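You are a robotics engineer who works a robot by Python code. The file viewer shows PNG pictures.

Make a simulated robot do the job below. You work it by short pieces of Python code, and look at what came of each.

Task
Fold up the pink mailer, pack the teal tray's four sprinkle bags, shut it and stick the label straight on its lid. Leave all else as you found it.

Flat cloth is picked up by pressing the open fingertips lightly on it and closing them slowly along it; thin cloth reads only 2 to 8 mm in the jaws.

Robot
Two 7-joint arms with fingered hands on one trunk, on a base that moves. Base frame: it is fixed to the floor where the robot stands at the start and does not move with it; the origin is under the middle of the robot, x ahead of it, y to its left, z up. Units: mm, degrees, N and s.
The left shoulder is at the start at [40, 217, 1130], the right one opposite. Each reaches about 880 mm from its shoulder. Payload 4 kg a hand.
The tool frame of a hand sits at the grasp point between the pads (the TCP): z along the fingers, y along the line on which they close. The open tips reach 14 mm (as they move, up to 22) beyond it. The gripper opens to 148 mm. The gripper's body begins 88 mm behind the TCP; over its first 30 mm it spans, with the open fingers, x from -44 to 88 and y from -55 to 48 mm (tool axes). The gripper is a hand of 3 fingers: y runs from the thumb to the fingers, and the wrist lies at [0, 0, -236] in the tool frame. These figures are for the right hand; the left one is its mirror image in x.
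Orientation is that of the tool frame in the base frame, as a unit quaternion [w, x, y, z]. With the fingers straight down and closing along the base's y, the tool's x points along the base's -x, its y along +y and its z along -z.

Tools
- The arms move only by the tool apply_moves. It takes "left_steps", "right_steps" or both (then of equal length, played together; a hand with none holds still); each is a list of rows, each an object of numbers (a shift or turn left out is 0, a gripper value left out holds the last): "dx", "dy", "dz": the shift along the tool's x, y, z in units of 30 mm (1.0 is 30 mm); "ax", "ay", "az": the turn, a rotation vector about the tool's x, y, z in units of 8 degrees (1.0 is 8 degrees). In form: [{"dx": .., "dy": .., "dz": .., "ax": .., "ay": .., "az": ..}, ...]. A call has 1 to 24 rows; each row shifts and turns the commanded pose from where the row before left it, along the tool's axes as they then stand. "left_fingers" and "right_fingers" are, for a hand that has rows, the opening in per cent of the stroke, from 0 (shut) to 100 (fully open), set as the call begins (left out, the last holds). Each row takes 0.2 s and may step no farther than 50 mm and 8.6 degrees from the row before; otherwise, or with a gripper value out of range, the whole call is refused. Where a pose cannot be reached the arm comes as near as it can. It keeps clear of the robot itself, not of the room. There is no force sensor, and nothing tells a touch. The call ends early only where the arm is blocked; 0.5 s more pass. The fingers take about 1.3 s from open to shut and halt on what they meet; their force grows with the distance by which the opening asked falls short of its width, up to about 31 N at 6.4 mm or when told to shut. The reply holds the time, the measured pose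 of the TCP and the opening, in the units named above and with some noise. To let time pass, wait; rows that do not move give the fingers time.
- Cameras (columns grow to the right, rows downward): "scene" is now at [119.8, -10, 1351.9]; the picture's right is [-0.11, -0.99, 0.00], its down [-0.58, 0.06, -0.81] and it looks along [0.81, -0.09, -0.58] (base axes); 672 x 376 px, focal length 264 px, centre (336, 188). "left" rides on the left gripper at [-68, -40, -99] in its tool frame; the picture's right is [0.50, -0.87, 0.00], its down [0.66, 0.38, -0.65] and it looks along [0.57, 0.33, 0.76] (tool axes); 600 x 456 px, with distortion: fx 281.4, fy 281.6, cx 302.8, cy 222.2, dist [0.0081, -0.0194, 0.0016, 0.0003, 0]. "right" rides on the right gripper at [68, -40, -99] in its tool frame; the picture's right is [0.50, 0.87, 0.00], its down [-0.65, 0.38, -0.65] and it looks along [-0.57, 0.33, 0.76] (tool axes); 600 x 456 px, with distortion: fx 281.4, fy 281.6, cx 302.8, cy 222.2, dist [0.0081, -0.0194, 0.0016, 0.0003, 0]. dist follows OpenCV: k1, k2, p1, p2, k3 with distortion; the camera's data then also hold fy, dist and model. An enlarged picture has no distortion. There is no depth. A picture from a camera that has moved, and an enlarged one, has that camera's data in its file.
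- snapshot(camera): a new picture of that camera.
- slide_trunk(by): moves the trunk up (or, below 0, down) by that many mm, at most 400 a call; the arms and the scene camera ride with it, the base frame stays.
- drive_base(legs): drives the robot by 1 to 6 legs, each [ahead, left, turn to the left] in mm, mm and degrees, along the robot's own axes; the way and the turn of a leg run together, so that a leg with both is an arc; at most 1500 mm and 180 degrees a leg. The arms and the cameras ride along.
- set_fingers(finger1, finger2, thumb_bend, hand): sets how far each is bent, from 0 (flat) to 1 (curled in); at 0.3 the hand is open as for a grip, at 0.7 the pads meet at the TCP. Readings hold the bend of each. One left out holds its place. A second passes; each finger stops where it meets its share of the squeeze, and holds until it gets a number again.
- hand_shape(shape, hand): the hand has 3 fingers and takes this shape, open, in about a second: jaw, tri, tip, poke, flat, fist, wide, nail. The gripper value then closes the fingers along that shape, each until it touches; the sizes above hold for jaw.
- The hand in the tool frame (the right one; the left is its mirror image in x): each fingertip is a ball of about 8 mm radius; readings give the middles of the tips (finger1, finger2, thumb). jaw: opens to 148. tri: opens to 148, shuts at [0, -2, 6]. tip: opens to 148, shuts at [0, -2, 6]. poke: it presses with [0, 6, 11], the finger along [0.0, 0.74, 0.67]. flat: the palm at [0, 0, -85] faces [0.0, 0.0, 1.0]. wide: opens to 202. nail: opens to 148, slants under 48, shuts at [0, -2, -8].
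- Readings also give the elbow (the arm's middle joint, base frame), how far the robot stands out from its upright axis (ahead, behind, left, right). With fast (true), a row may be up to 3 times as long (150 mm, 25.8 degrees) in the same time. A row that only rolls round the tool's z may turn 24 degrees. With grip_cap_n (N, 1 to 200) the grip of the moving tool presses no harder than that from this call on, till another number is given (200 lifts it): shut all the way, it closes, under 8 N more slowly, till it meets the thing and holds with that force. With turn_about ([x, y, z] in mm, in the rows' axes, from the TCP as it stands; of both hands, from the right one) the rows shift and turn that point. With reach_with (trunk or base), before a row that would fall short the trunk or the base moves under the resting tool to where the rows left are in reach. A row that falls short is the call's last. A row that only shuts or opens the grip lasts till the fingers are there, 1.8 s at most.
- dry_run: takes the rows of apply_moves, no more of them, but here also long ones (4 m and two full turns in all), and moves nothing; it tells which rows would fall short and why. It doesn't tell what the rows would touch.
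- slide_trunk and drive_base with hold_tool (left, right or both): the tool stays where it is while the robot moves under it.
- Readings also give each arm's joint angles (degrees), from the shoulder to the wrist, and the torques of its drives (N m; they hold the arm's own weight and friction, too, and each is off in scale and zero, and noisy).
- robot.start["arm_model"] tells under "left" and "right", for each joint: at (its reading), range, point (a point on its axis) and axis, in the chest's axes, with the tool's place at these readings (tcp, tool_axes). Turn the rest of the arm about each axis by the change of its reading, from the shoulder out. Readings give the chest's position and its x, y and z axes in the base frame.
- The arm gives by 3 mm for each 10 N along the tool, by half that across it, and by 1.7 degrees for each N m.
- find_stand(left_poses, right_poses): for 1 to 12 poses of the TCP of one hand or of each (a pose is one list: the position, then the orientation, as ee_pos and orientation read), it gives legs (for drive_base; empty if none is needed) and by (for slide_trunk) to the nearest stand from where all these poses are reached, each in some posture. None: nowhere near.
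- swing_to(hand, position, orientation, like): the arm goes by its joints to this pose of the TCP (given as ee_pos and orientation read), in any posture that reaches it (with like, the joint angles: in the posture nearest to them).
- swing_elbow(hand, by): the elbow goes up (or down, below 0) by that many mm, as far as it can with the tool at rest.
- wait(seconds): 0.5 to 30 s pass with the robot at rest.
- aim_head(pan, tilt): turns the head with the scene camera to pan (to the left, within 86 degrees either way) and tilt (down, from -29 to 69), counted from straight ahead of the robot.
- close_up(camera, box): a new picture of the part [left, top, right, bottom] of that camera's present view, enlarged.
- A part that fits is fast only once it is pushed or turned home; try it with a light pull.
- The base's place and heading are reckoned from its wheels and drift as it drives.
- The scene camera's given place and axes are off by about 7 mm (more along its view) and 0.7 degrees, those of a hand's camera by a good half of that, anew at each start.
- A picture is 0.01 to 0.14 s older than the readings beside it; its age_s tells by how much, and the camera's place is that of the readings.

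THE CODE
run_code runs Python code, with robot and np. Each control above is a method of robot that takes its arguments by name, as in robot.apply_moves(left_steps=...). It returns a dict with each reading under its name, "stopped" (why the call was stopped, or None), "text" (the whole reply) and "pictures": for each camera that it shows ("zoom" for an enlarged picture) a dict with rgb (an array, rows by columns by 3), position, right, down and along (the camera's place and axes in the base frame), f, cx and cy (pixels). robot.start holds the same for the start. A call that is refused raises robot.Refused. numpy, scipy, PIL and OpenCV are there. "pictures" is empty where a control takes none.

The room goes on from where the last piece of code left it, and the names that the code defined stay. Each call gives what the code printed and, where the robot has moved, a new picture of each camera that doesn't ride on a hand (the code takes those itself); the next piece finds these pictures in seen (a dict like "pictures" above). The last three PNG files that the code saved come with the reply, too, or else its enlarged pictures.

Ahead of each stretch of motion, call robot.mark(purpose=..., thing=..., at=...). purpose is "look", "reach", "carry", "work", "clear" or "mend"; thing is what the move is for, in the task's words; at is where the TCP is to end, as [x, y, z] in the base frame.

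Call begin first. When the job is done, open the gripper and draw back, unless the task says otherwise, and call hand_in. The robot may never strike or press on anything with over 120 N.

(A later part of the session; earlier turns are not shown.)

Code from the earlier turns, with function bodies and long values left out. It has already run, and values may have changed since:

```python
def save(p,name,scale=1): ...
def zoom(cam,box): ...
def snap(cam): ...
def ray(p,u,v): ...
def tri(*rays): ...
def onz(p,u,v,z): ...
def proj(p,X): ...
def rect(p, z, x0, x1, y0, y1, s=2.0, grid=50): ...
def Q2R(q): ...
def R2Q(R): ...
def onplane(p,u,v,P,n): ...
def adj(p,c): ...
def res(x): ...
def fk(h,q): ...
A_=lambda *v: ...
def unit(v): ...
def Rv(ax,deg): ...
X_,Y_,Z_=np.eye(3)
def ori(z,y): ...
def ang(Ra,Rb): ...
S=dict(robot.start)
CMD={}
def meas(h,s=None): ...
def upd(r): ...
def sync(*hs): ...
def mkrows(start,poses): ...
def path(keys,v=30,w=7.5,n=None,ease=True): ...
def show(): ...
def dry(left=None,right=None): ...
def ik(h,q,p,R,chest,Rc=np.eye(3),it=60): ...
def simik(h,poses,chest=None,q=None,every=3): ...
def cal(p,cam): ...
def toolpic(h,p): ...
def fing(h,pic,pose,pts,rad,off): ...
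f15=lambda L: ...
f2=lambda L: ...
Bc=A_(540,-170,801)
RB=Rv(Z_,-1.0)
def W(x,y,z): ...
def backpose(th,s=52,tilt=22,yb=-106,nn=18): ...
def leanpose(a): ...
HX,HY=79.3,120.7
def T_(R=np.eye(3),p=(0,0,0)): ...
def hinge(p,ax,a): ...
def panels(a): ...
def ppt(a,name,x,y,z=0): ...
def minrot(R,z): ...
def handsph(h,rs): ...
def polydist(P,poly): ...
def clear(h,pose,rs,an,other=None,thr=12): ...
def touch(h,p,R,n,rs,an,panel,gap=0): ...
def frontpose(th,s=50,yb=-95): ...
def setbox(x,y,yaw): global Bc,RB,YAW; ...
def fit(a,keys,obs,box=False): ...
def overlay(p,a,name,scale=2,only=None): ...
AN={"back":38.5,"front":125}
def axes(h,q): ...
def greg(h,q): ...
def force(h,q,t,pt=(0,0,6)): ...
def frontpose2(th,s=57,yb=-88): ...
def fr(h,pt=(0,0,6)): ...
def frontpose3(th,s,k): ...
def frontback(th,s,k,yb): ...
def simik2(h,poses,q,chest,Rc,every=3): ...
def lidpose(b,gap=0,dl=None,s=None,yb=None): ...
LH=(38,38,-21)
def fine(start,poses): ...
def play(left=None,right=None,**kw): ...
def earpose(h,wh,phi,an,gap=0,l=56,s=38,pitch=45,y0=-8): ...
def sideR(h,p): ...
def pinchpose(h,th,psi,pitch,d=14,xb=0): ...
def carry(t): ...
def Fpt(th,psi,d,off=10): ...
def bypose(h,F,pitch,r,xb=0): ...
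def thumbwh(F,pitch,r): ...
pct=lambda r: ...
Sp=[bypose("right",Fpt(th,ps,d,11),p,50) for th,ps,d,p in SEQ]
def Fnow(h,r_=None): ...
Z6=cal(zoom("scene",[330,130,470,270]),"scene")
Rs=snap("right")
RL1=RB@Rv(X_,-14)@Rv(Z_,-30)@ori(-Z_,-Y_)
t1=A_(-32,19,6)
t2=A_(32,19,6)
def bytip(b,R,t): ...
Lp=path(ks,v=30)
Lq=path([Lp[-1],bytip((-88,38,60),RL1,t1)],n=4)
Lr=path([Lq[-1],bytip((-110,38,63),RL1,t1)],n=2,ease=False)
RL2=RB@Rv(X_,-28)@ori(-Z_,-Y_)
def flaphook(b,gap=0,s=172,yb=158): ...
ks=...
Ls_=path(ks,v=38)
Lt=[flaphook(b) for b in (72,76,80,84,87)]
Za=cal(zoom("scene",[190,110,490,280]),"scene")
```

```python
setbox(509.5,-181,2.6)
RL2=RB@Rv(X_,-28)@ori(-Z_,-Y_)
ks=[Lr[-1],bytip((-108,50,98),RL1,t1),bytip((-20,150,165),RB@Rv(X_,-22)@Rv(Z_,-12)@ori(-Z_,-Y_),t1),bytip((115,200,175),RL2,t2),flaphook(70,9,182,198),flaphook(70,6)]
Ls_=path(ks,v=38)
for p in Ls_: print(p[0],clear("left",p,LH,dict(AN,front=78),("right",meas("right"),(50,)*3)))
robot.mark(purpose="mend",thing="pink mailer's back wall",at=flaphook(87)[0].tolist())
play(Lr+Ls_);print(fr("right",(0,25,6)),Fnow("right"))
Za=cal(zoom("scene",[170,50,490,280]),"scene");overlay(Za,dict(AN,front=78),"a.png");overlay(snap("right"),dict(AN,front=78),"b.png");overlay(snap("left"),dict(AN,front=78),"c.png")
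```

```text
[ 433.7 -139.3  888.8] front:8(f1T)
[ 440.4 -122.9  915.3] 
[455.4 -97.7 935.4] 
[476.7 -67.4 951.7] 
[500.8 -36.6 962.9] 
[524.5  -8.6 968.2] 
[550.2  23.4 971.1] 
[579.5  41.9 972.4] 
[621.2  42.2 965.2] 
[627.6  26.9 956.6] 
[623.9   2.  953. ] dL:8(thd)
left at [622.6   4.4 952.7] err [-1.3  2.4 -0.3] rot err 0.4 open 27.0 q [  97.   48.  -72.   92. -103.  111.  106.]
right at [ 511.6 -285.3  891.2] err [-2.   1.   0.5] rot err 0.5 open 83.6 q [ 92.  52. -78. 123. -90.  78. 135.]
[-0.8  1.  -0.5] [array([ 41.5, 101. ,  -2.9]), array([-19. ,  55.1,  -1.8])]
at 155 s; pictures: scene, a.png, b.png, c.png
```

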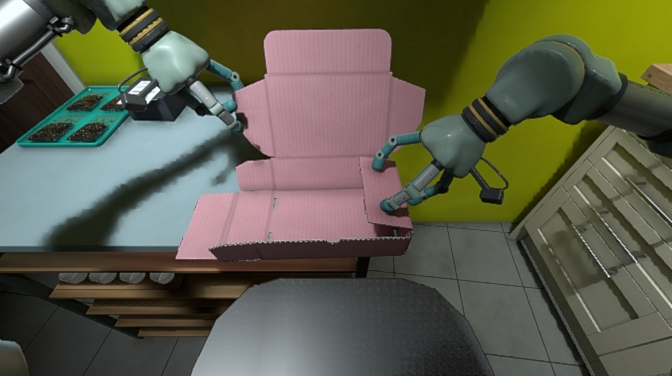

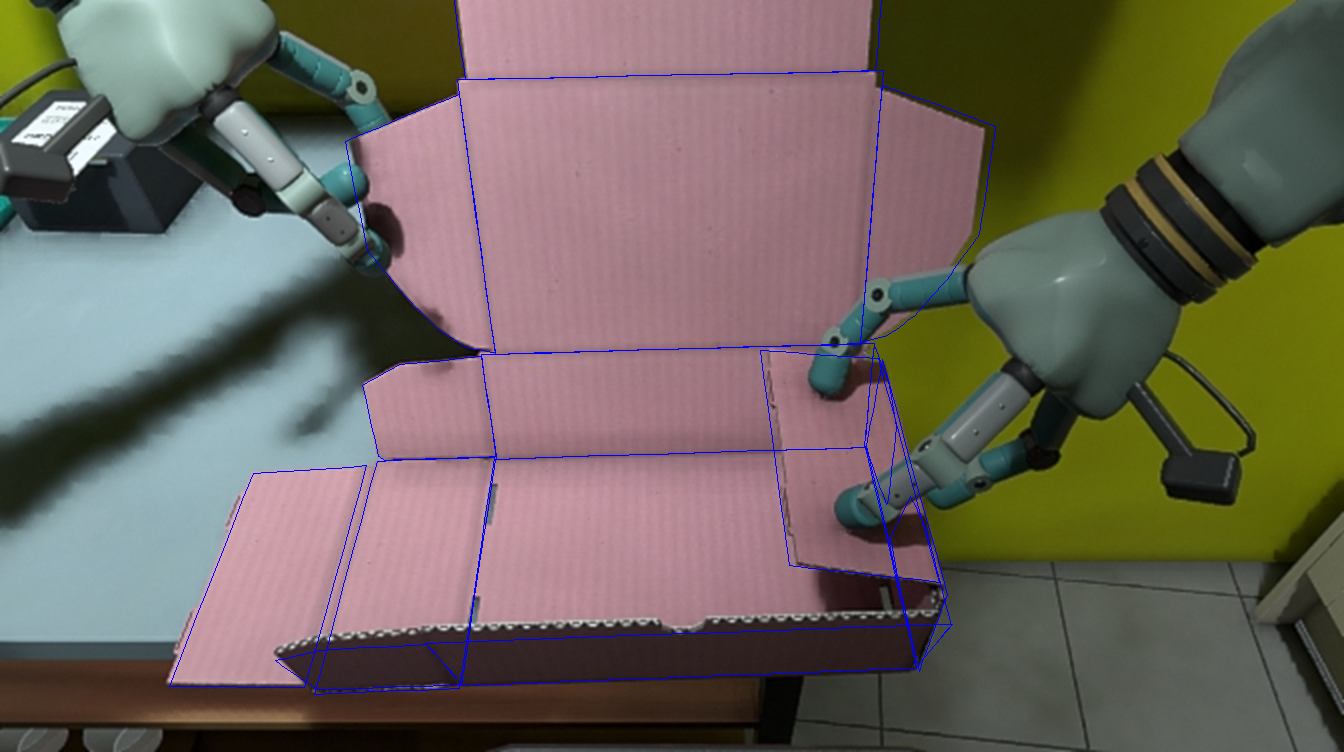

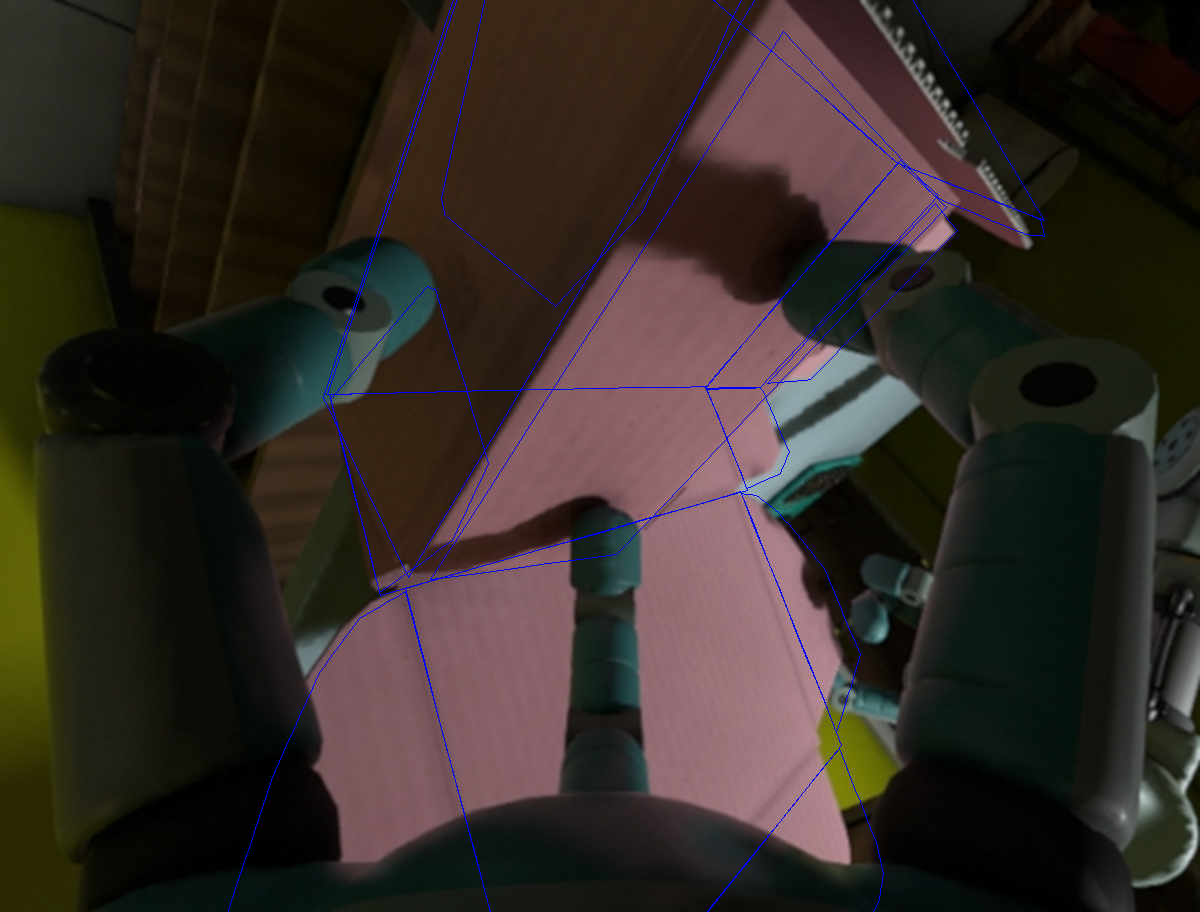

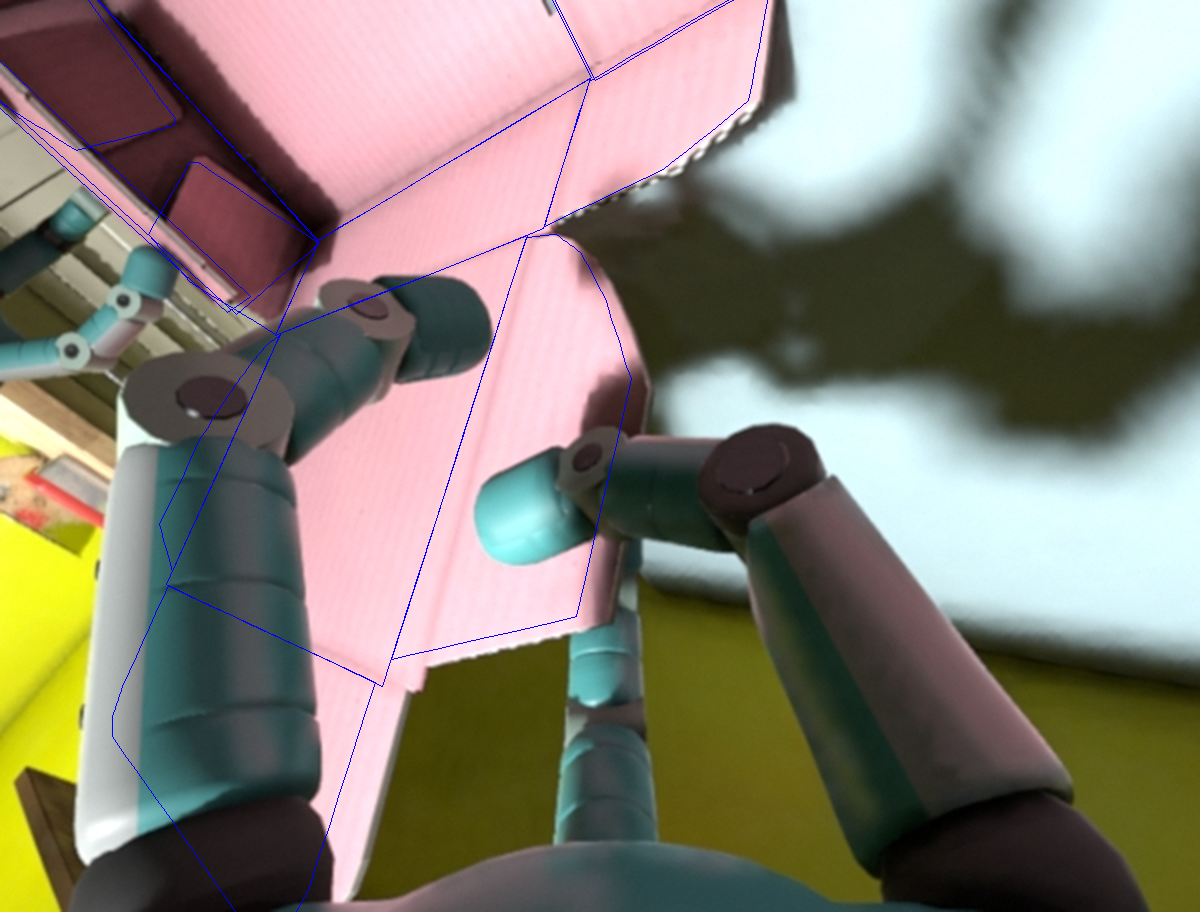

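```python
import inspect
print(AN)
p=snap("scene"); save(p,"s.png",2)
p=snap("right"); save(p,"r.png",1.5)
p=snap("left"); save(p,"l.png",1.5)
```

```text
{'back': 71, 'front': 71, 'lid': 0, 'beR': 92, 'feR': 92, 'oR': 91, 'iR': 79}
at 155 s; pictures: s.png, r.png, l.png
```

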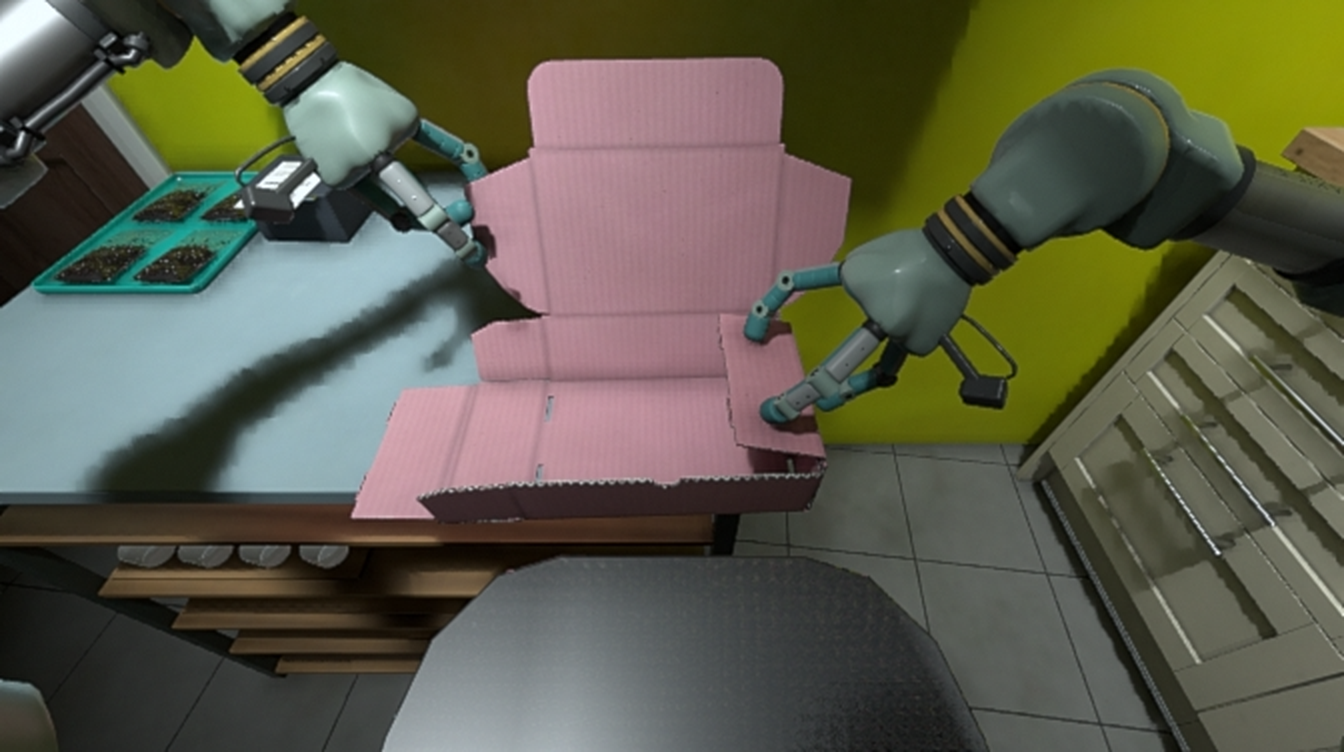

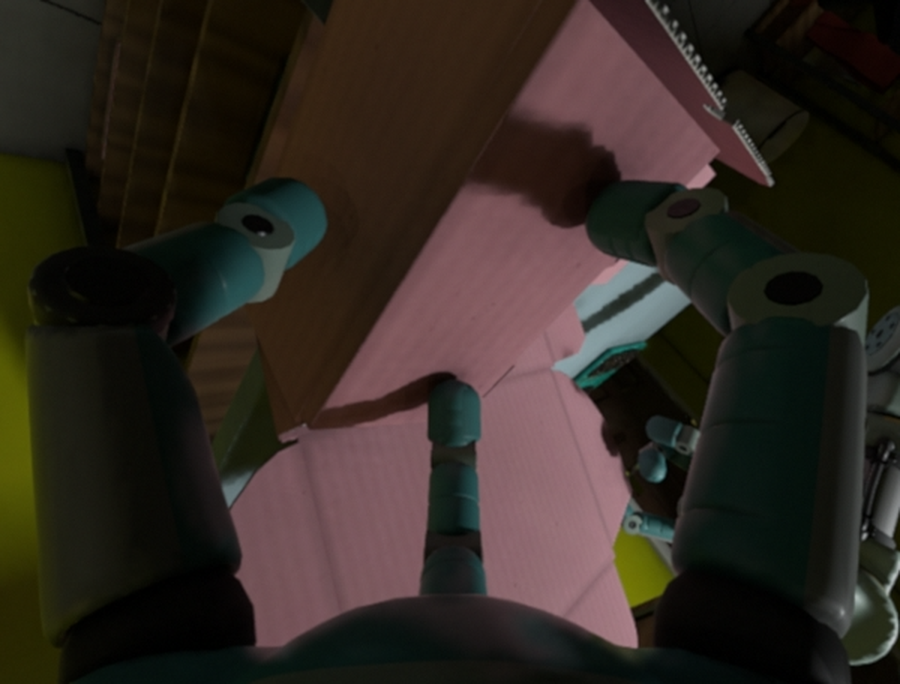

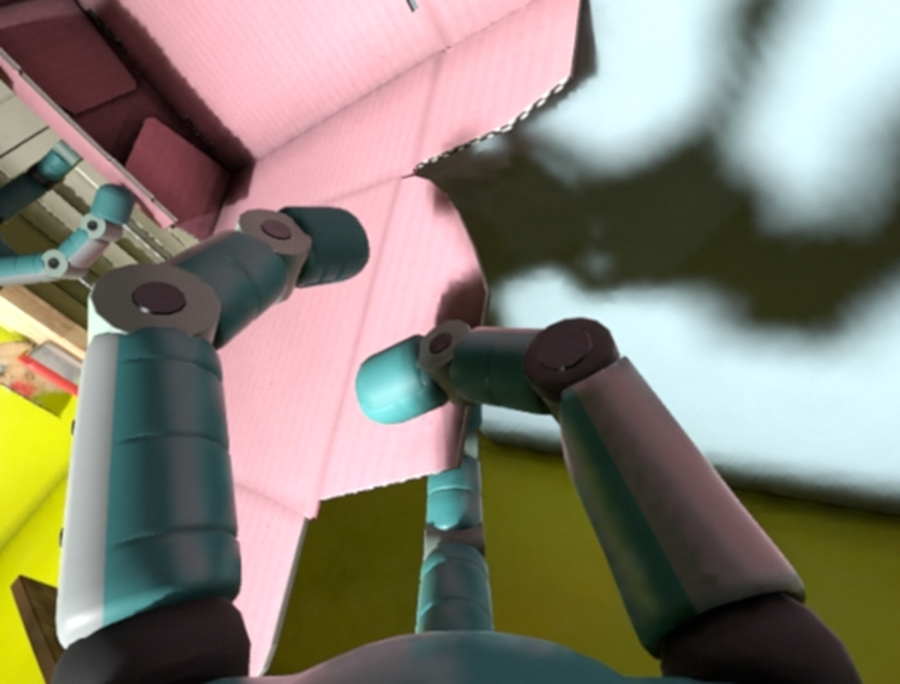

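```python
AN["front"]=84
robot.mark(purpose="work",thing="pink mailer's back wall",at=list(flaphook(86)[0]))
r=play(left=[flaphook(b) for b in (71,75,79,83,86)])
show(); print(fr("left"),fr("right",(0,25,6)))
AN["back"]=86
p=cal(snap("scene"),"scene"); overlay(p,AN,"s.png",2)
p=snap("left"); save(p,"l.png",1.5)
z=zoom("scene",(300,130,460,270)); save(z,"z.png",1)
```

```text
left at [569.6   2.2 968.8] err [-2.5  2.6  0.6] rot err 0.5 open 28.5 q [  97.   53.  -68.  104. -100.  112.  115.]
right at [ 511.4 -285.1  891. ] err [-2.2  1.2  0.3] rot err 0.3 open 83.7 q [ 91.  52. -78. 123. -90.  78. 135.]
left at [569.6   2.2 968.8] err [-2.5  2.6  0.6] rot err 0.5 open 28.5 q [  97.   53.  -68.  104. -100.  112.  115.]
right at [ 511.4 -285.1  891. ] err [-2.2  1.2  0.3] rot err 0.3 open 83.7 q [ 91.  52. -78. 123. -90.  78. 135.]
[-0.8  0.3 -1. ] [ 0.1  1.8 -0.6]
at 157 s; pictures: scene, s.png, l.png, z.png
```

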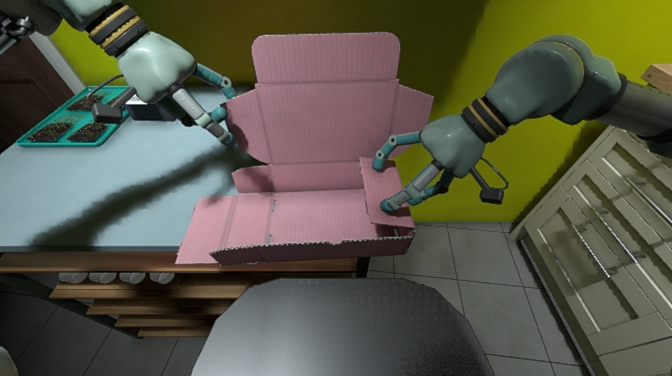

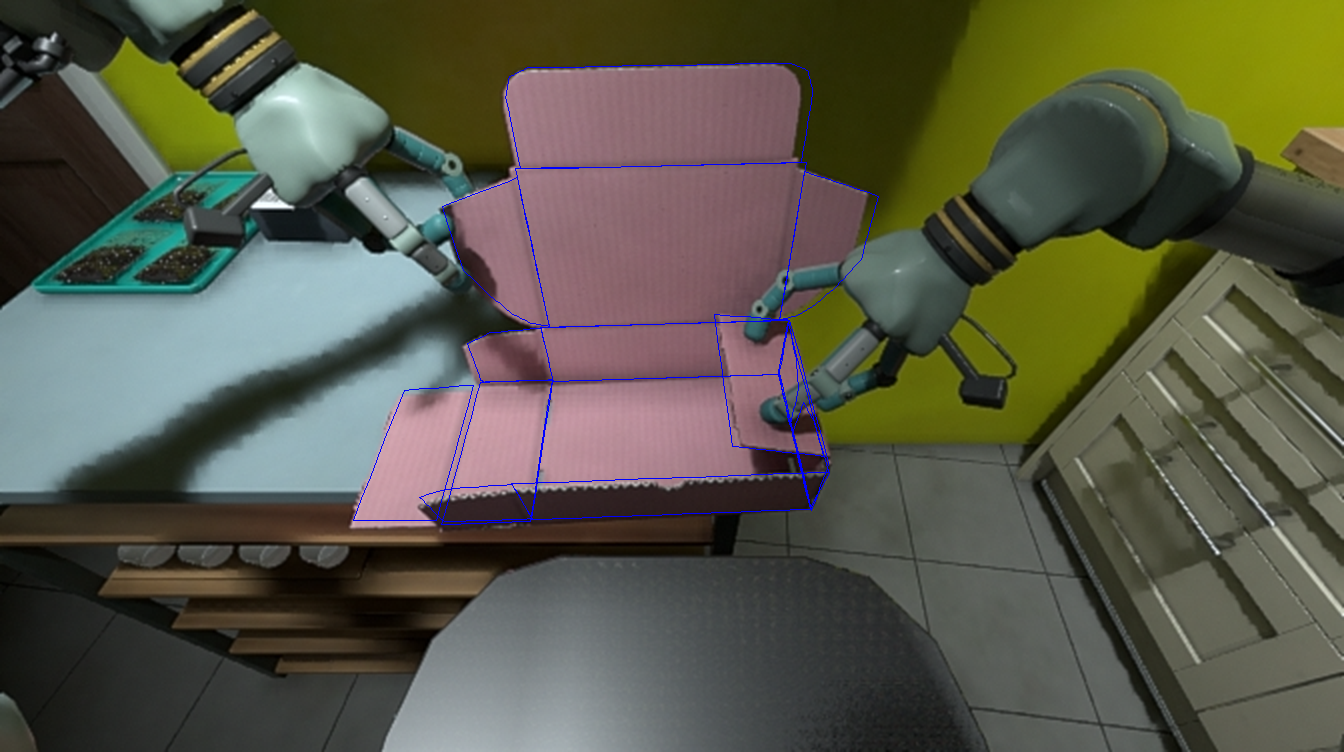

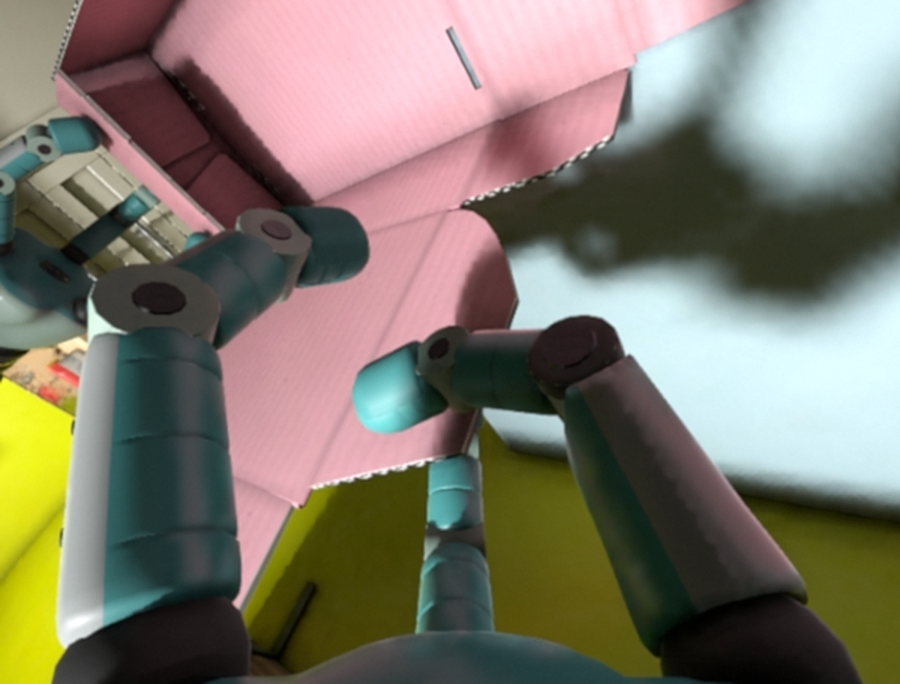

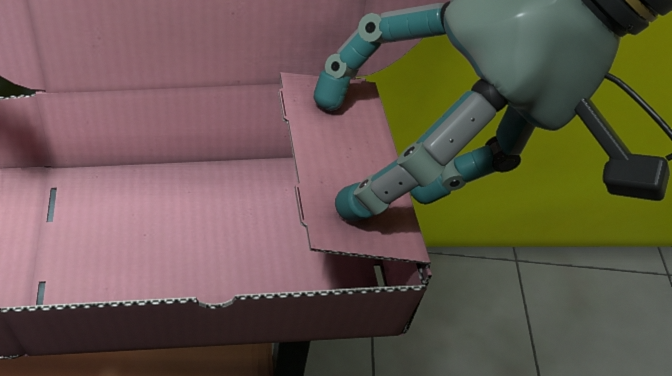

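```python
obs=[(p_,2,n,x,y,u,v) for p_ in [cal(snap("scene"),"scene")] for n,x,y,u,v in [("iL",-73.5,274.5,350,526),("iL",73.5,274.5,402,393),("base",HX,HY,553,382),("base",-HX,-HY,809,510),("lid",HX+73+154,-111.5,797,163),("lid",HX+73+154,111.5,517,169),("front",-HX-73.5,-120,827,473)]]
fit(AN,["back","front"],obs,box=True)
z=cal(zoom("scene",(160,140,440,290)),"scene");overlay(z,AN,"z.png",2)
print(Fnow("right"))
for th,ps,d,pt,r_ in [(88,95,48,58,50),(90,120,46,68,44),(90,145,44,80,34),(90,165,43,88,25),(90,180,42,90,17)]:
    F=Fpt(th,ps,d,10);po=bypose("right",F,pt,r_);a=dict(AN);a.update(oR=th,iR=ps)
    print(F,thumbwh(F,pt,r_),po[0],clear("right",po,(r_,)*3,a,other=("left",CMD["left"],LH)))
```

```text
{'back': 84.3, 'front': 84.9} [ 507.1 -179.3  801. ] 3.0 [ 0.1 -1.6 -0.9  0.  -2.8  1.5  0.2  0.8  4.8 -3.  -3.8 -1.7  1.4 -0.3]
[array([ 39.9, 100.8,  -1.2]), array([-20.6,  54.9,  -0.7])]
[49.1 86.1] [-14.5  46.4] [ 512.1 -276.   879. ] feR:9(thT) beR:9(thT) oR:1(thT) iR:-4(f1T)
[49.  63.2] [-12.2  38.4] [ 512.  -274.3  861.5] feR:6(thT) beR:6(thT) oR:1(thT) iR:-4(f1T)
[38.2 46. ] [-12.1  37.1] [ 512.3 -280.3  850. ] feR:6(thT) beR:7(thT) oR:1(thT) iR:-4(f1T)
[25.7 36.3] [-11.7  35. ] [ 512.7 -287.6  842.9] feR:6(thT) beR:6(thT) oR:1(thT) iR:-3(f1T)
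[15.  32.5] [-10.5  32.5] [ 513.  -294.2  839.5] feR:2(f1T) beR:2(f2T) oR:-0(thT) iR:-3(f1T)
at 157 s; pictures: z.png
```

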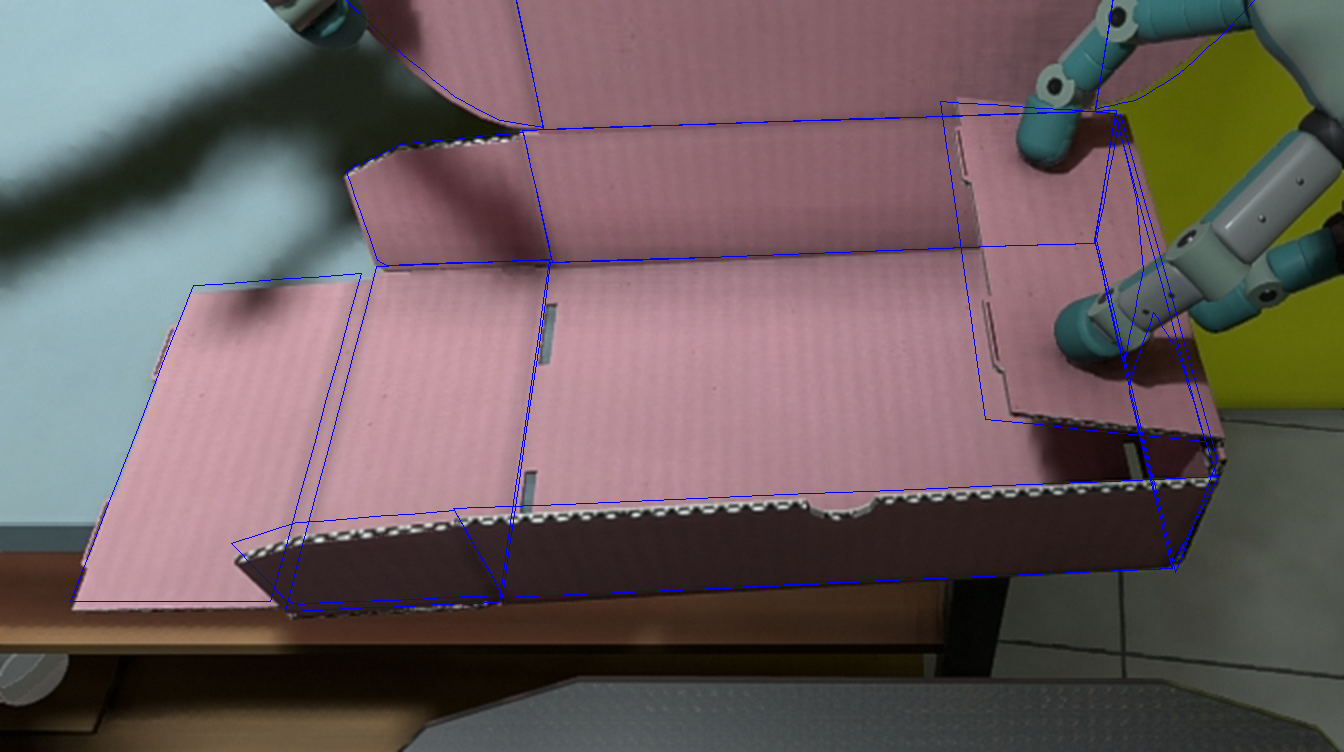

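```python
setbox(506.8,-180.5,3.4)
robot.mark(purpose="work",thing="pink mailer's right inner wall",at=list(bypose("right",Fpt(90,180,42),90,17)[0]))
def roll(h,th,ps,d,pt,r_,n=2,xb=0):
    po=bypose(h,Fpt(th,ps,d,10),pt,r_,xb)
    kw={h:path([CMD[h],po],n=n,ease=False),("rf" if h=="right" else "lf"):pct(r_)}
    r=play(quiet=True,**kw)
    f=fr(h,(0,25,6));e=meas(h)[0]-CMD[h][0]
    print(ps,"F",f,"err",e,Fnow(h),r["stopped"]);return f,e
f,e=roll("right",88,95,48,58,50)
if np.linalg.norm(f)<10: f,e=roll("right",90,118,47,67,45)
z=cal(zoom("scene",(300,130,460,270)),"scene");save(z,"z.png",1.5)
p=snap("left"); save(p,"l.png",1.5)
```

```text
95 F [-0.6  1.2 -1.2] err [-2.7  0.9  0.5] [array([50.9, 87.3, -2.1]), array([-13.5,  46.8,  -2.5])] None
118 F [-0.6 -1.5  0.8] err [-3.7  0.4 -0.6] [array([51.6, 64.5, -3.6]), array([-10.9,  37.2,  -3.8])] None
at 160 s; pictures: scene, z.png, l.png
```

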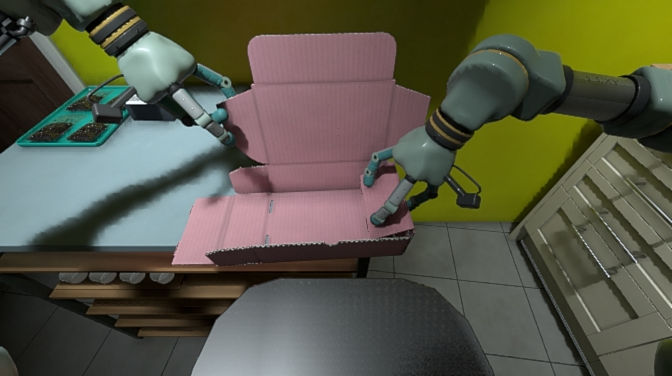

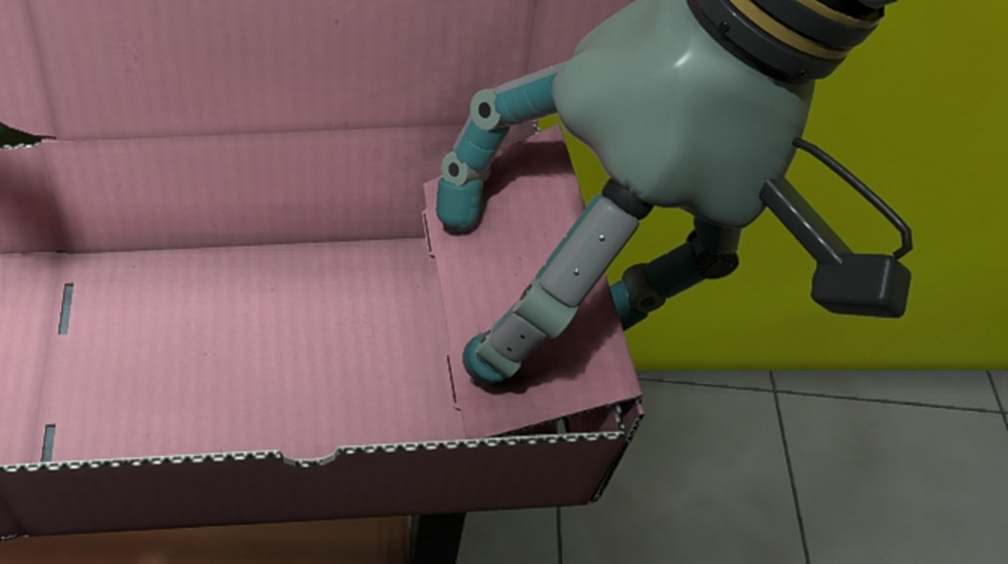

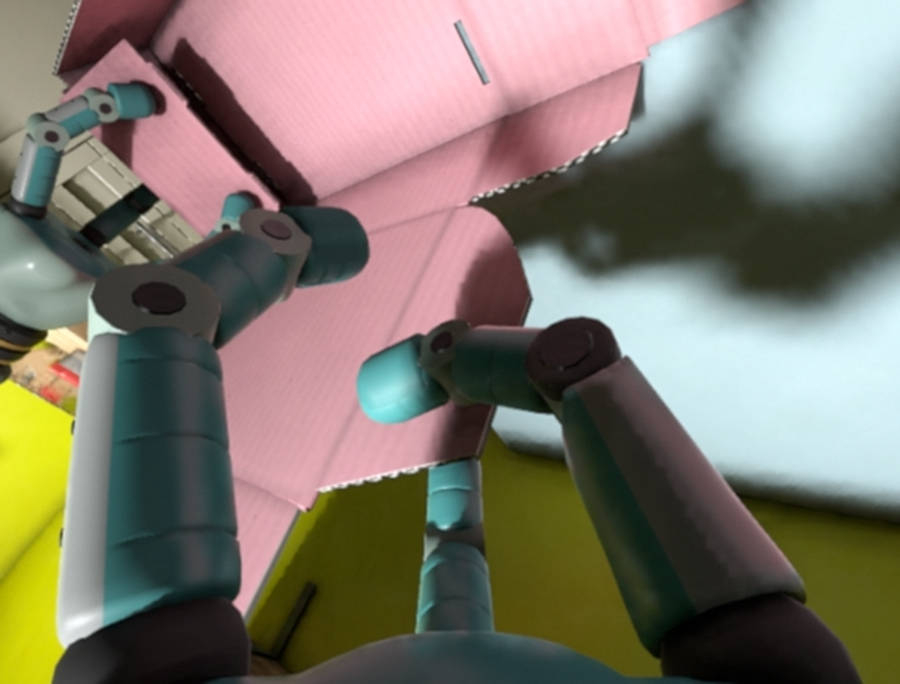

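```python
AN.update(oR=88,iR=120)
z=cal(zoom("scene",(160,140,440,290)),"scene");overlay(z,AN,"z.png",2)
show()
```

```text
left at [569.7   2.6 968.6] err [-2.4  3.   0.4] rot err 0.4 open 26.9 q [  97.   53.  -68.  104. -100.  112.  115.]
right at [ 508.7 -274.2  861.5] err [-3.7  0.4 -0.6] rot err 0.6 open 74.7 q [  97.   43.  -85.  124. -100.   86.  142.]
at 160 s; pictures: z.png
```

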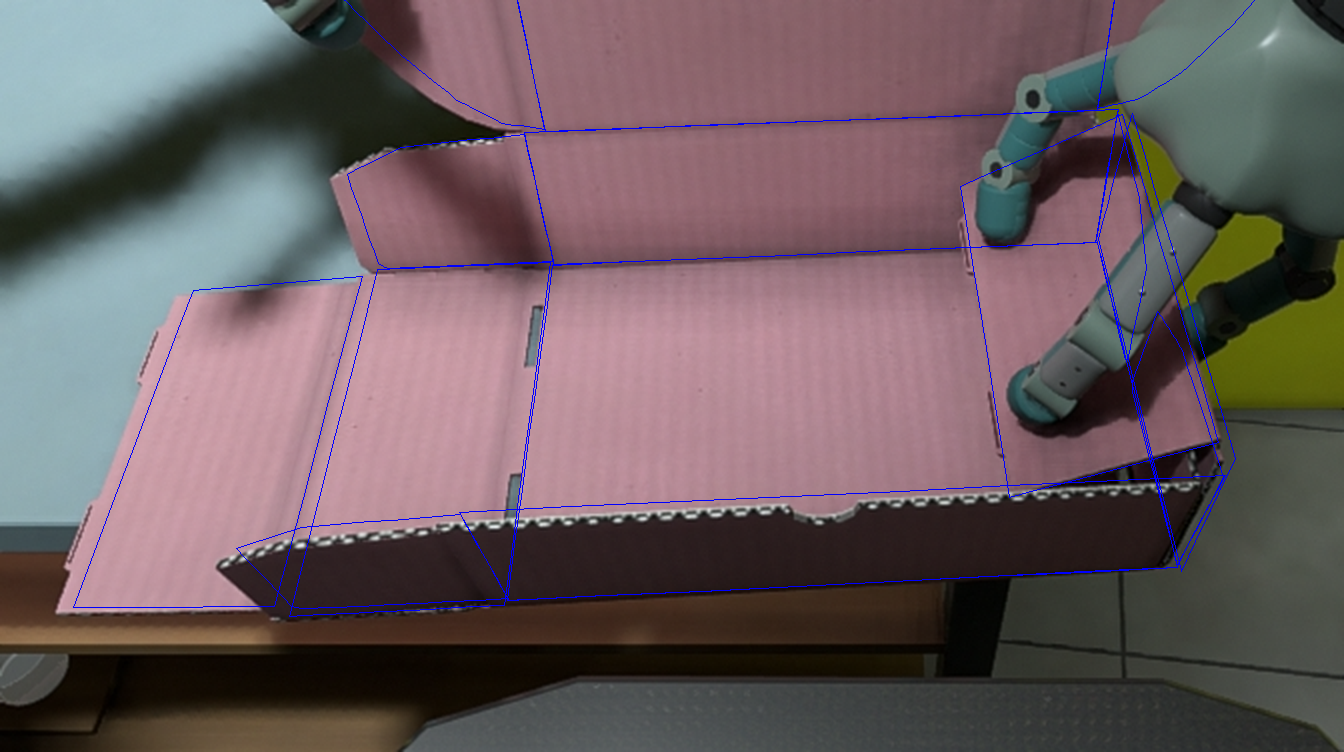

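```python
setbox(506.3,-175.5,3.4)
f,e=roll("right",89,143,45,79,35)
if np.linalg.norm(f)<10: f,e=roll("right",90,163,44,87,26)
AN.update(oR=89,iR=163)
z=cal(zoom("scene",(300,130,460,270)),"scene");overlay(z,AN,"z.png",1.5)
p=zoom("left",(0,0,240,180)); save(p,"l.png",1.5)
show()
```

```text
143 F [-0.6  1.1  1. ] err [-3.5  0.4  0.1] [array([36.4, 47.8, -4.2]), array([-6.7, 38.9, -3.5])] None
163 F [ 0.3  2.6 -4.7] err [-2.8  0.9  2. ] [array([22.5, 44.2, -2.9]), array([-3.9, 38.7, -2.8])] None
left at [569.4   2.7 968.7] err [-2.7  3.1  0.5] rot err 0.4 open 28.5 q [ 99.  53. -70. 104. -99. 110. 115.]
right at [ 509.9 -281.8  844.5] err [-2.8  0.9  2. ] rot err 0.2 open 28.6 q [ 106.   31.  -96.  121. -106.   98.  145.]
at 163 s; pictures: scene, z.png, l.png
```

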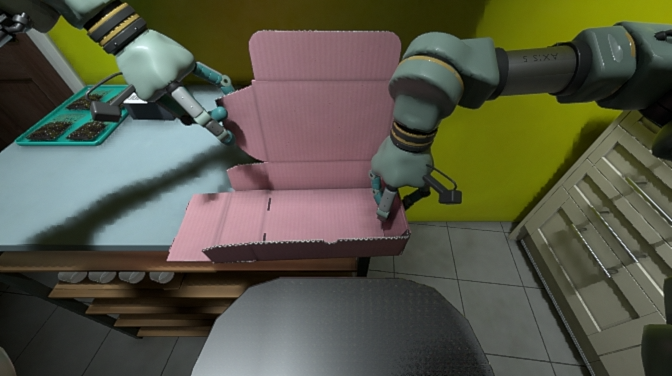

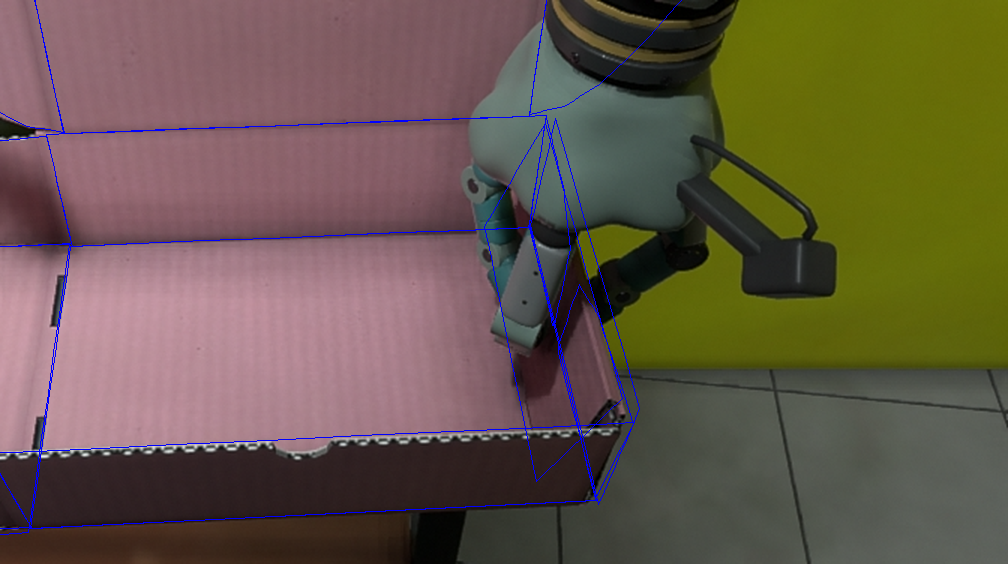

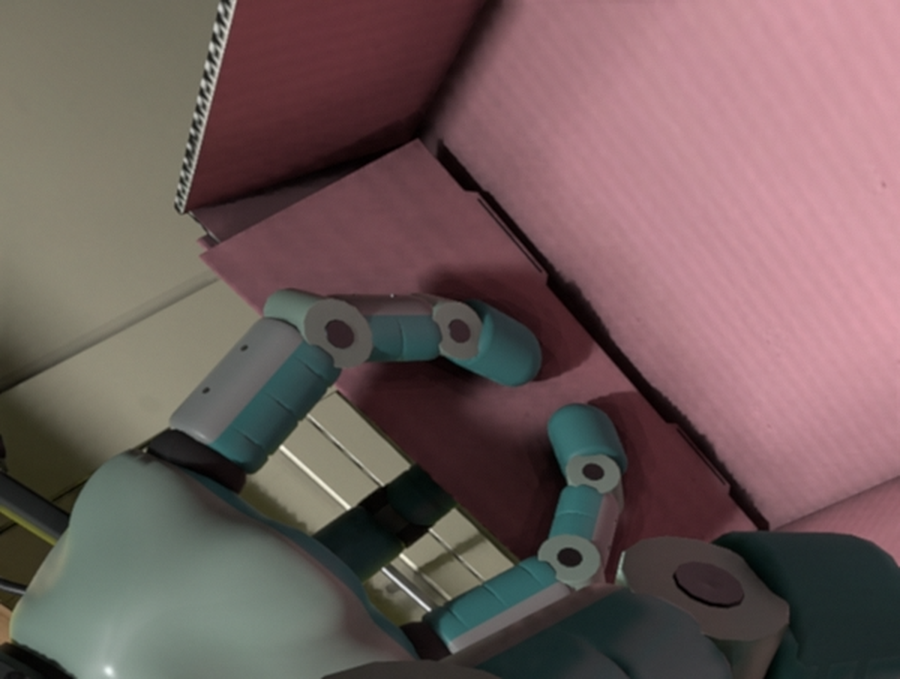

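```python
print(S["right_fingertips"],{k:v for k,v in S.items() if "right" in k and "bend" in k})
z=cal(zoom("scene",(160,140,440,290)),"scene");overlay(z,AN,"z.png",2)
p=snap("right"); save(p,"r.png",1.5)
p=snap("left"); save(p,"l.png",1.5)
```

```text
[[6.7, 7.7, 0.1], [-6.3, 7.1, -0.7], [0.1, -19.3, 3.8]] {'right_bend': [0.71, 0.72, 0.62]}
at 163 s; pictures: z.png, r.png, l.png
```

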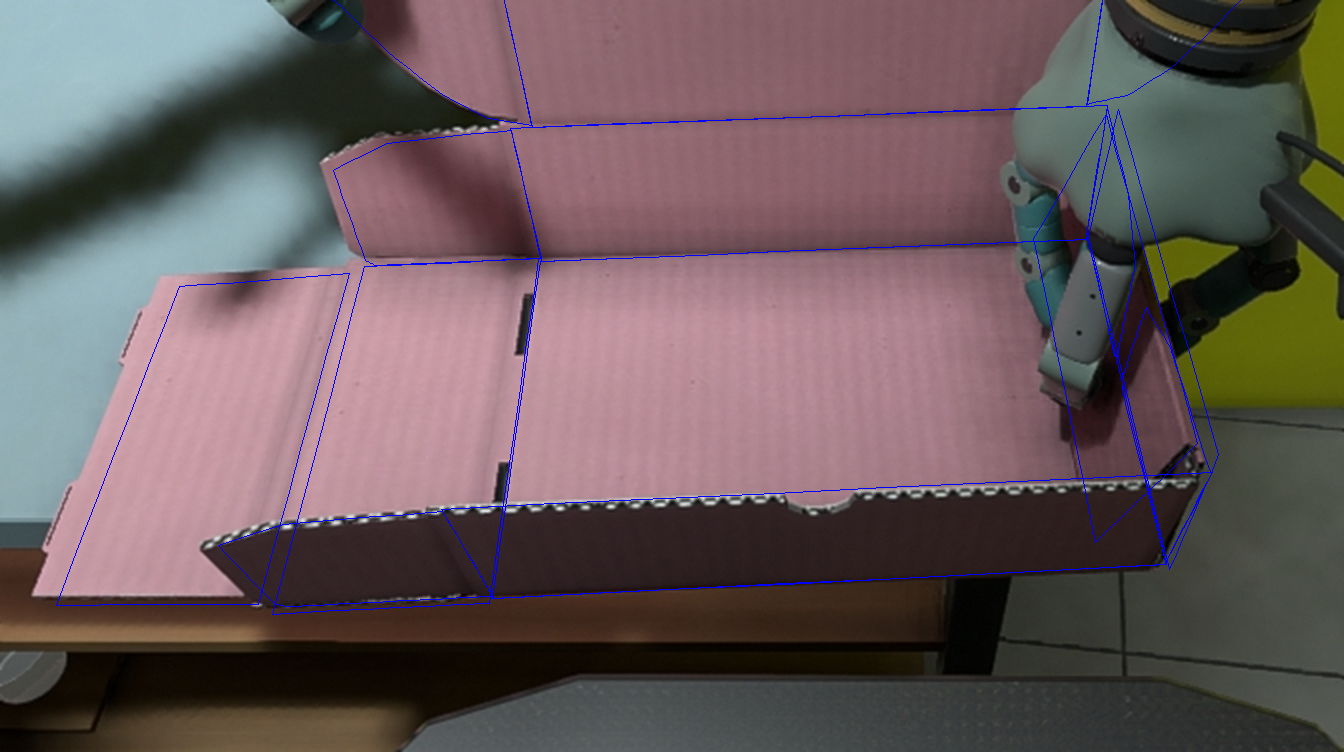

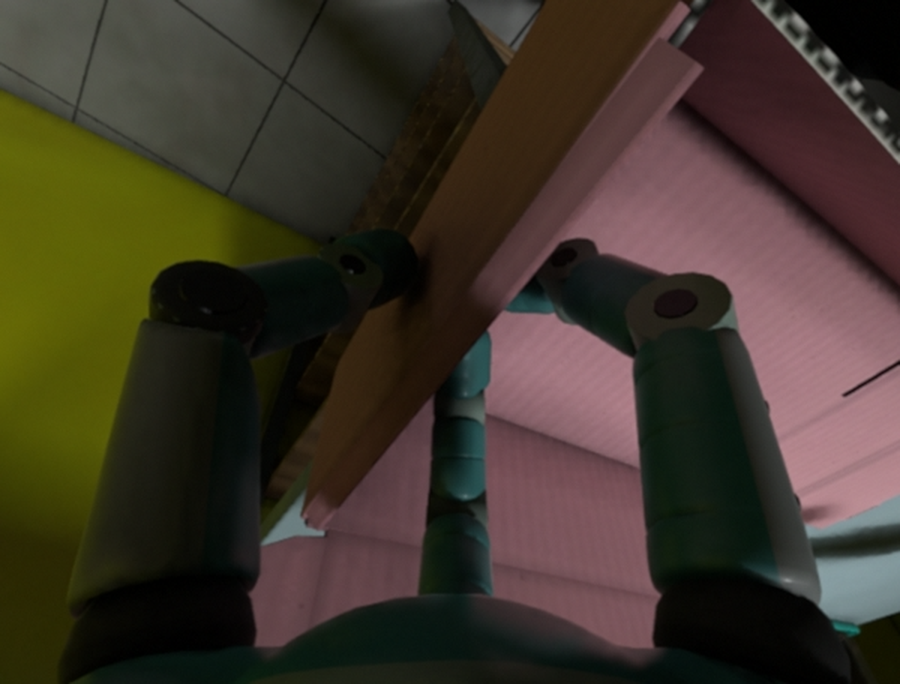

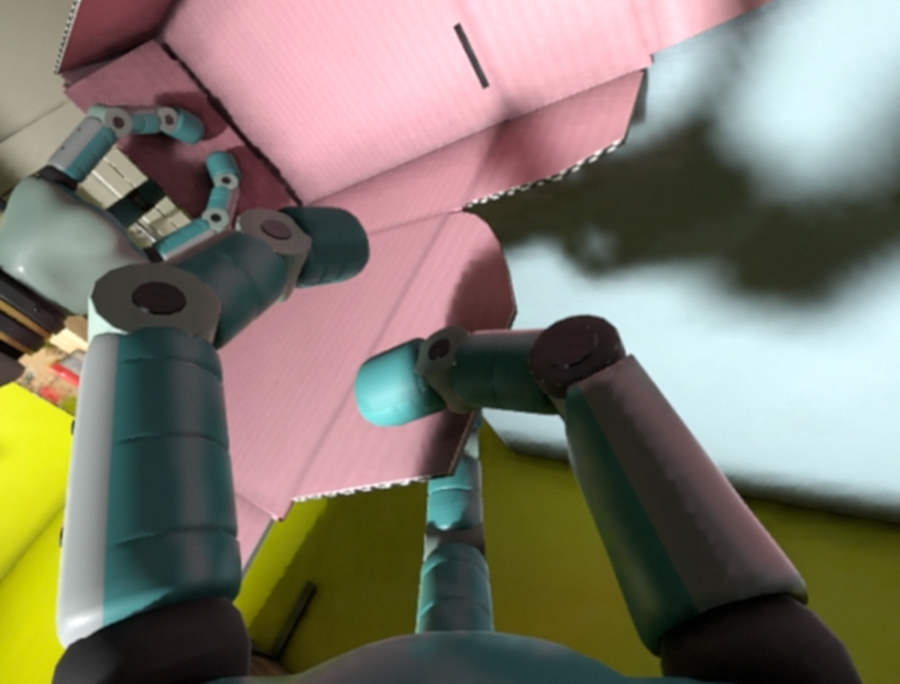

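```python
p=zoom("left",(80,10,180,85)); save(p,"l.png",1.5)
p2=zoom("left",(130,70,230,145)); save(p2,"l2.png",1.5)
z=cal(zoom("scene",(360,195,430,260)),"scene");save(z,"z.png",1.5)
print(S["text"] if "text" in S else S.keys())
```

```text
time_s: 162.5
left_ee_pos: [569.4, 2.7, 968.7]
left_orientation: [0.239, 0.971, 0.024, 0.007]
left_opening: 28.5
left_shape: fingers
left_bend: [0.55, 0.53, 0.92]
left_fingertips: [[-30.4, 19.1, 6.3], [34.2, 20.2, 7.0], [0.1, 21.7, -25.0]]
left_joint angles: [98.9, 52.8, -70.0, 104.0, -98.9, 110.5, 114.9]
left_joint torques: [15.26, -0.66, 5.4, -0.97, 0.19, -0.32, 0.04]
left_elbow: [392.9, 298.6, 1059.0]
right_ee_pos: [509.9, -281.8, 844.5]
right_orientation: [-0.002, -0.029, 0.999, 0.027]
right_opening: 28.6
right_shape: jaw
right_bend: [0.71, 0.72, 0.62]
right_fingertips: [[6.7, 7.7, 0.1], [-6.3, 7.1, -0.7], [0.1, -19.3, 3.8]]
right_joint angles: [106.4, 30.9, -96.5, 120.7, -106.4, 97.9, 145.2]
right_joint torques: [15.15, -2.55, 5.43, -2.62, -0.06, -0.34, -0.04]
right_elbow: [469.0, -572.2, 1103.8]
right joints allow a turn about the tool's z of: [30.0, -320.0]
trunk travel left (down, up): [-181.0, 325.0]
robot x, y, heading: [110.2, -194.6, -0.1]
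stands out: [524.0, 276.0, 567.0, 441.0]
chest position: [116.5, -193.0, 1009.7]
chest axes: [[1.0, 0.0022, -0.0038], [-0.0022, 1.0, -0.0008], [0.0038, 0.0008, 1.0]]
head pan, tilt: [0.1, 48.0]
at 163 s; pictures: l.png, l2.png, z.png
```

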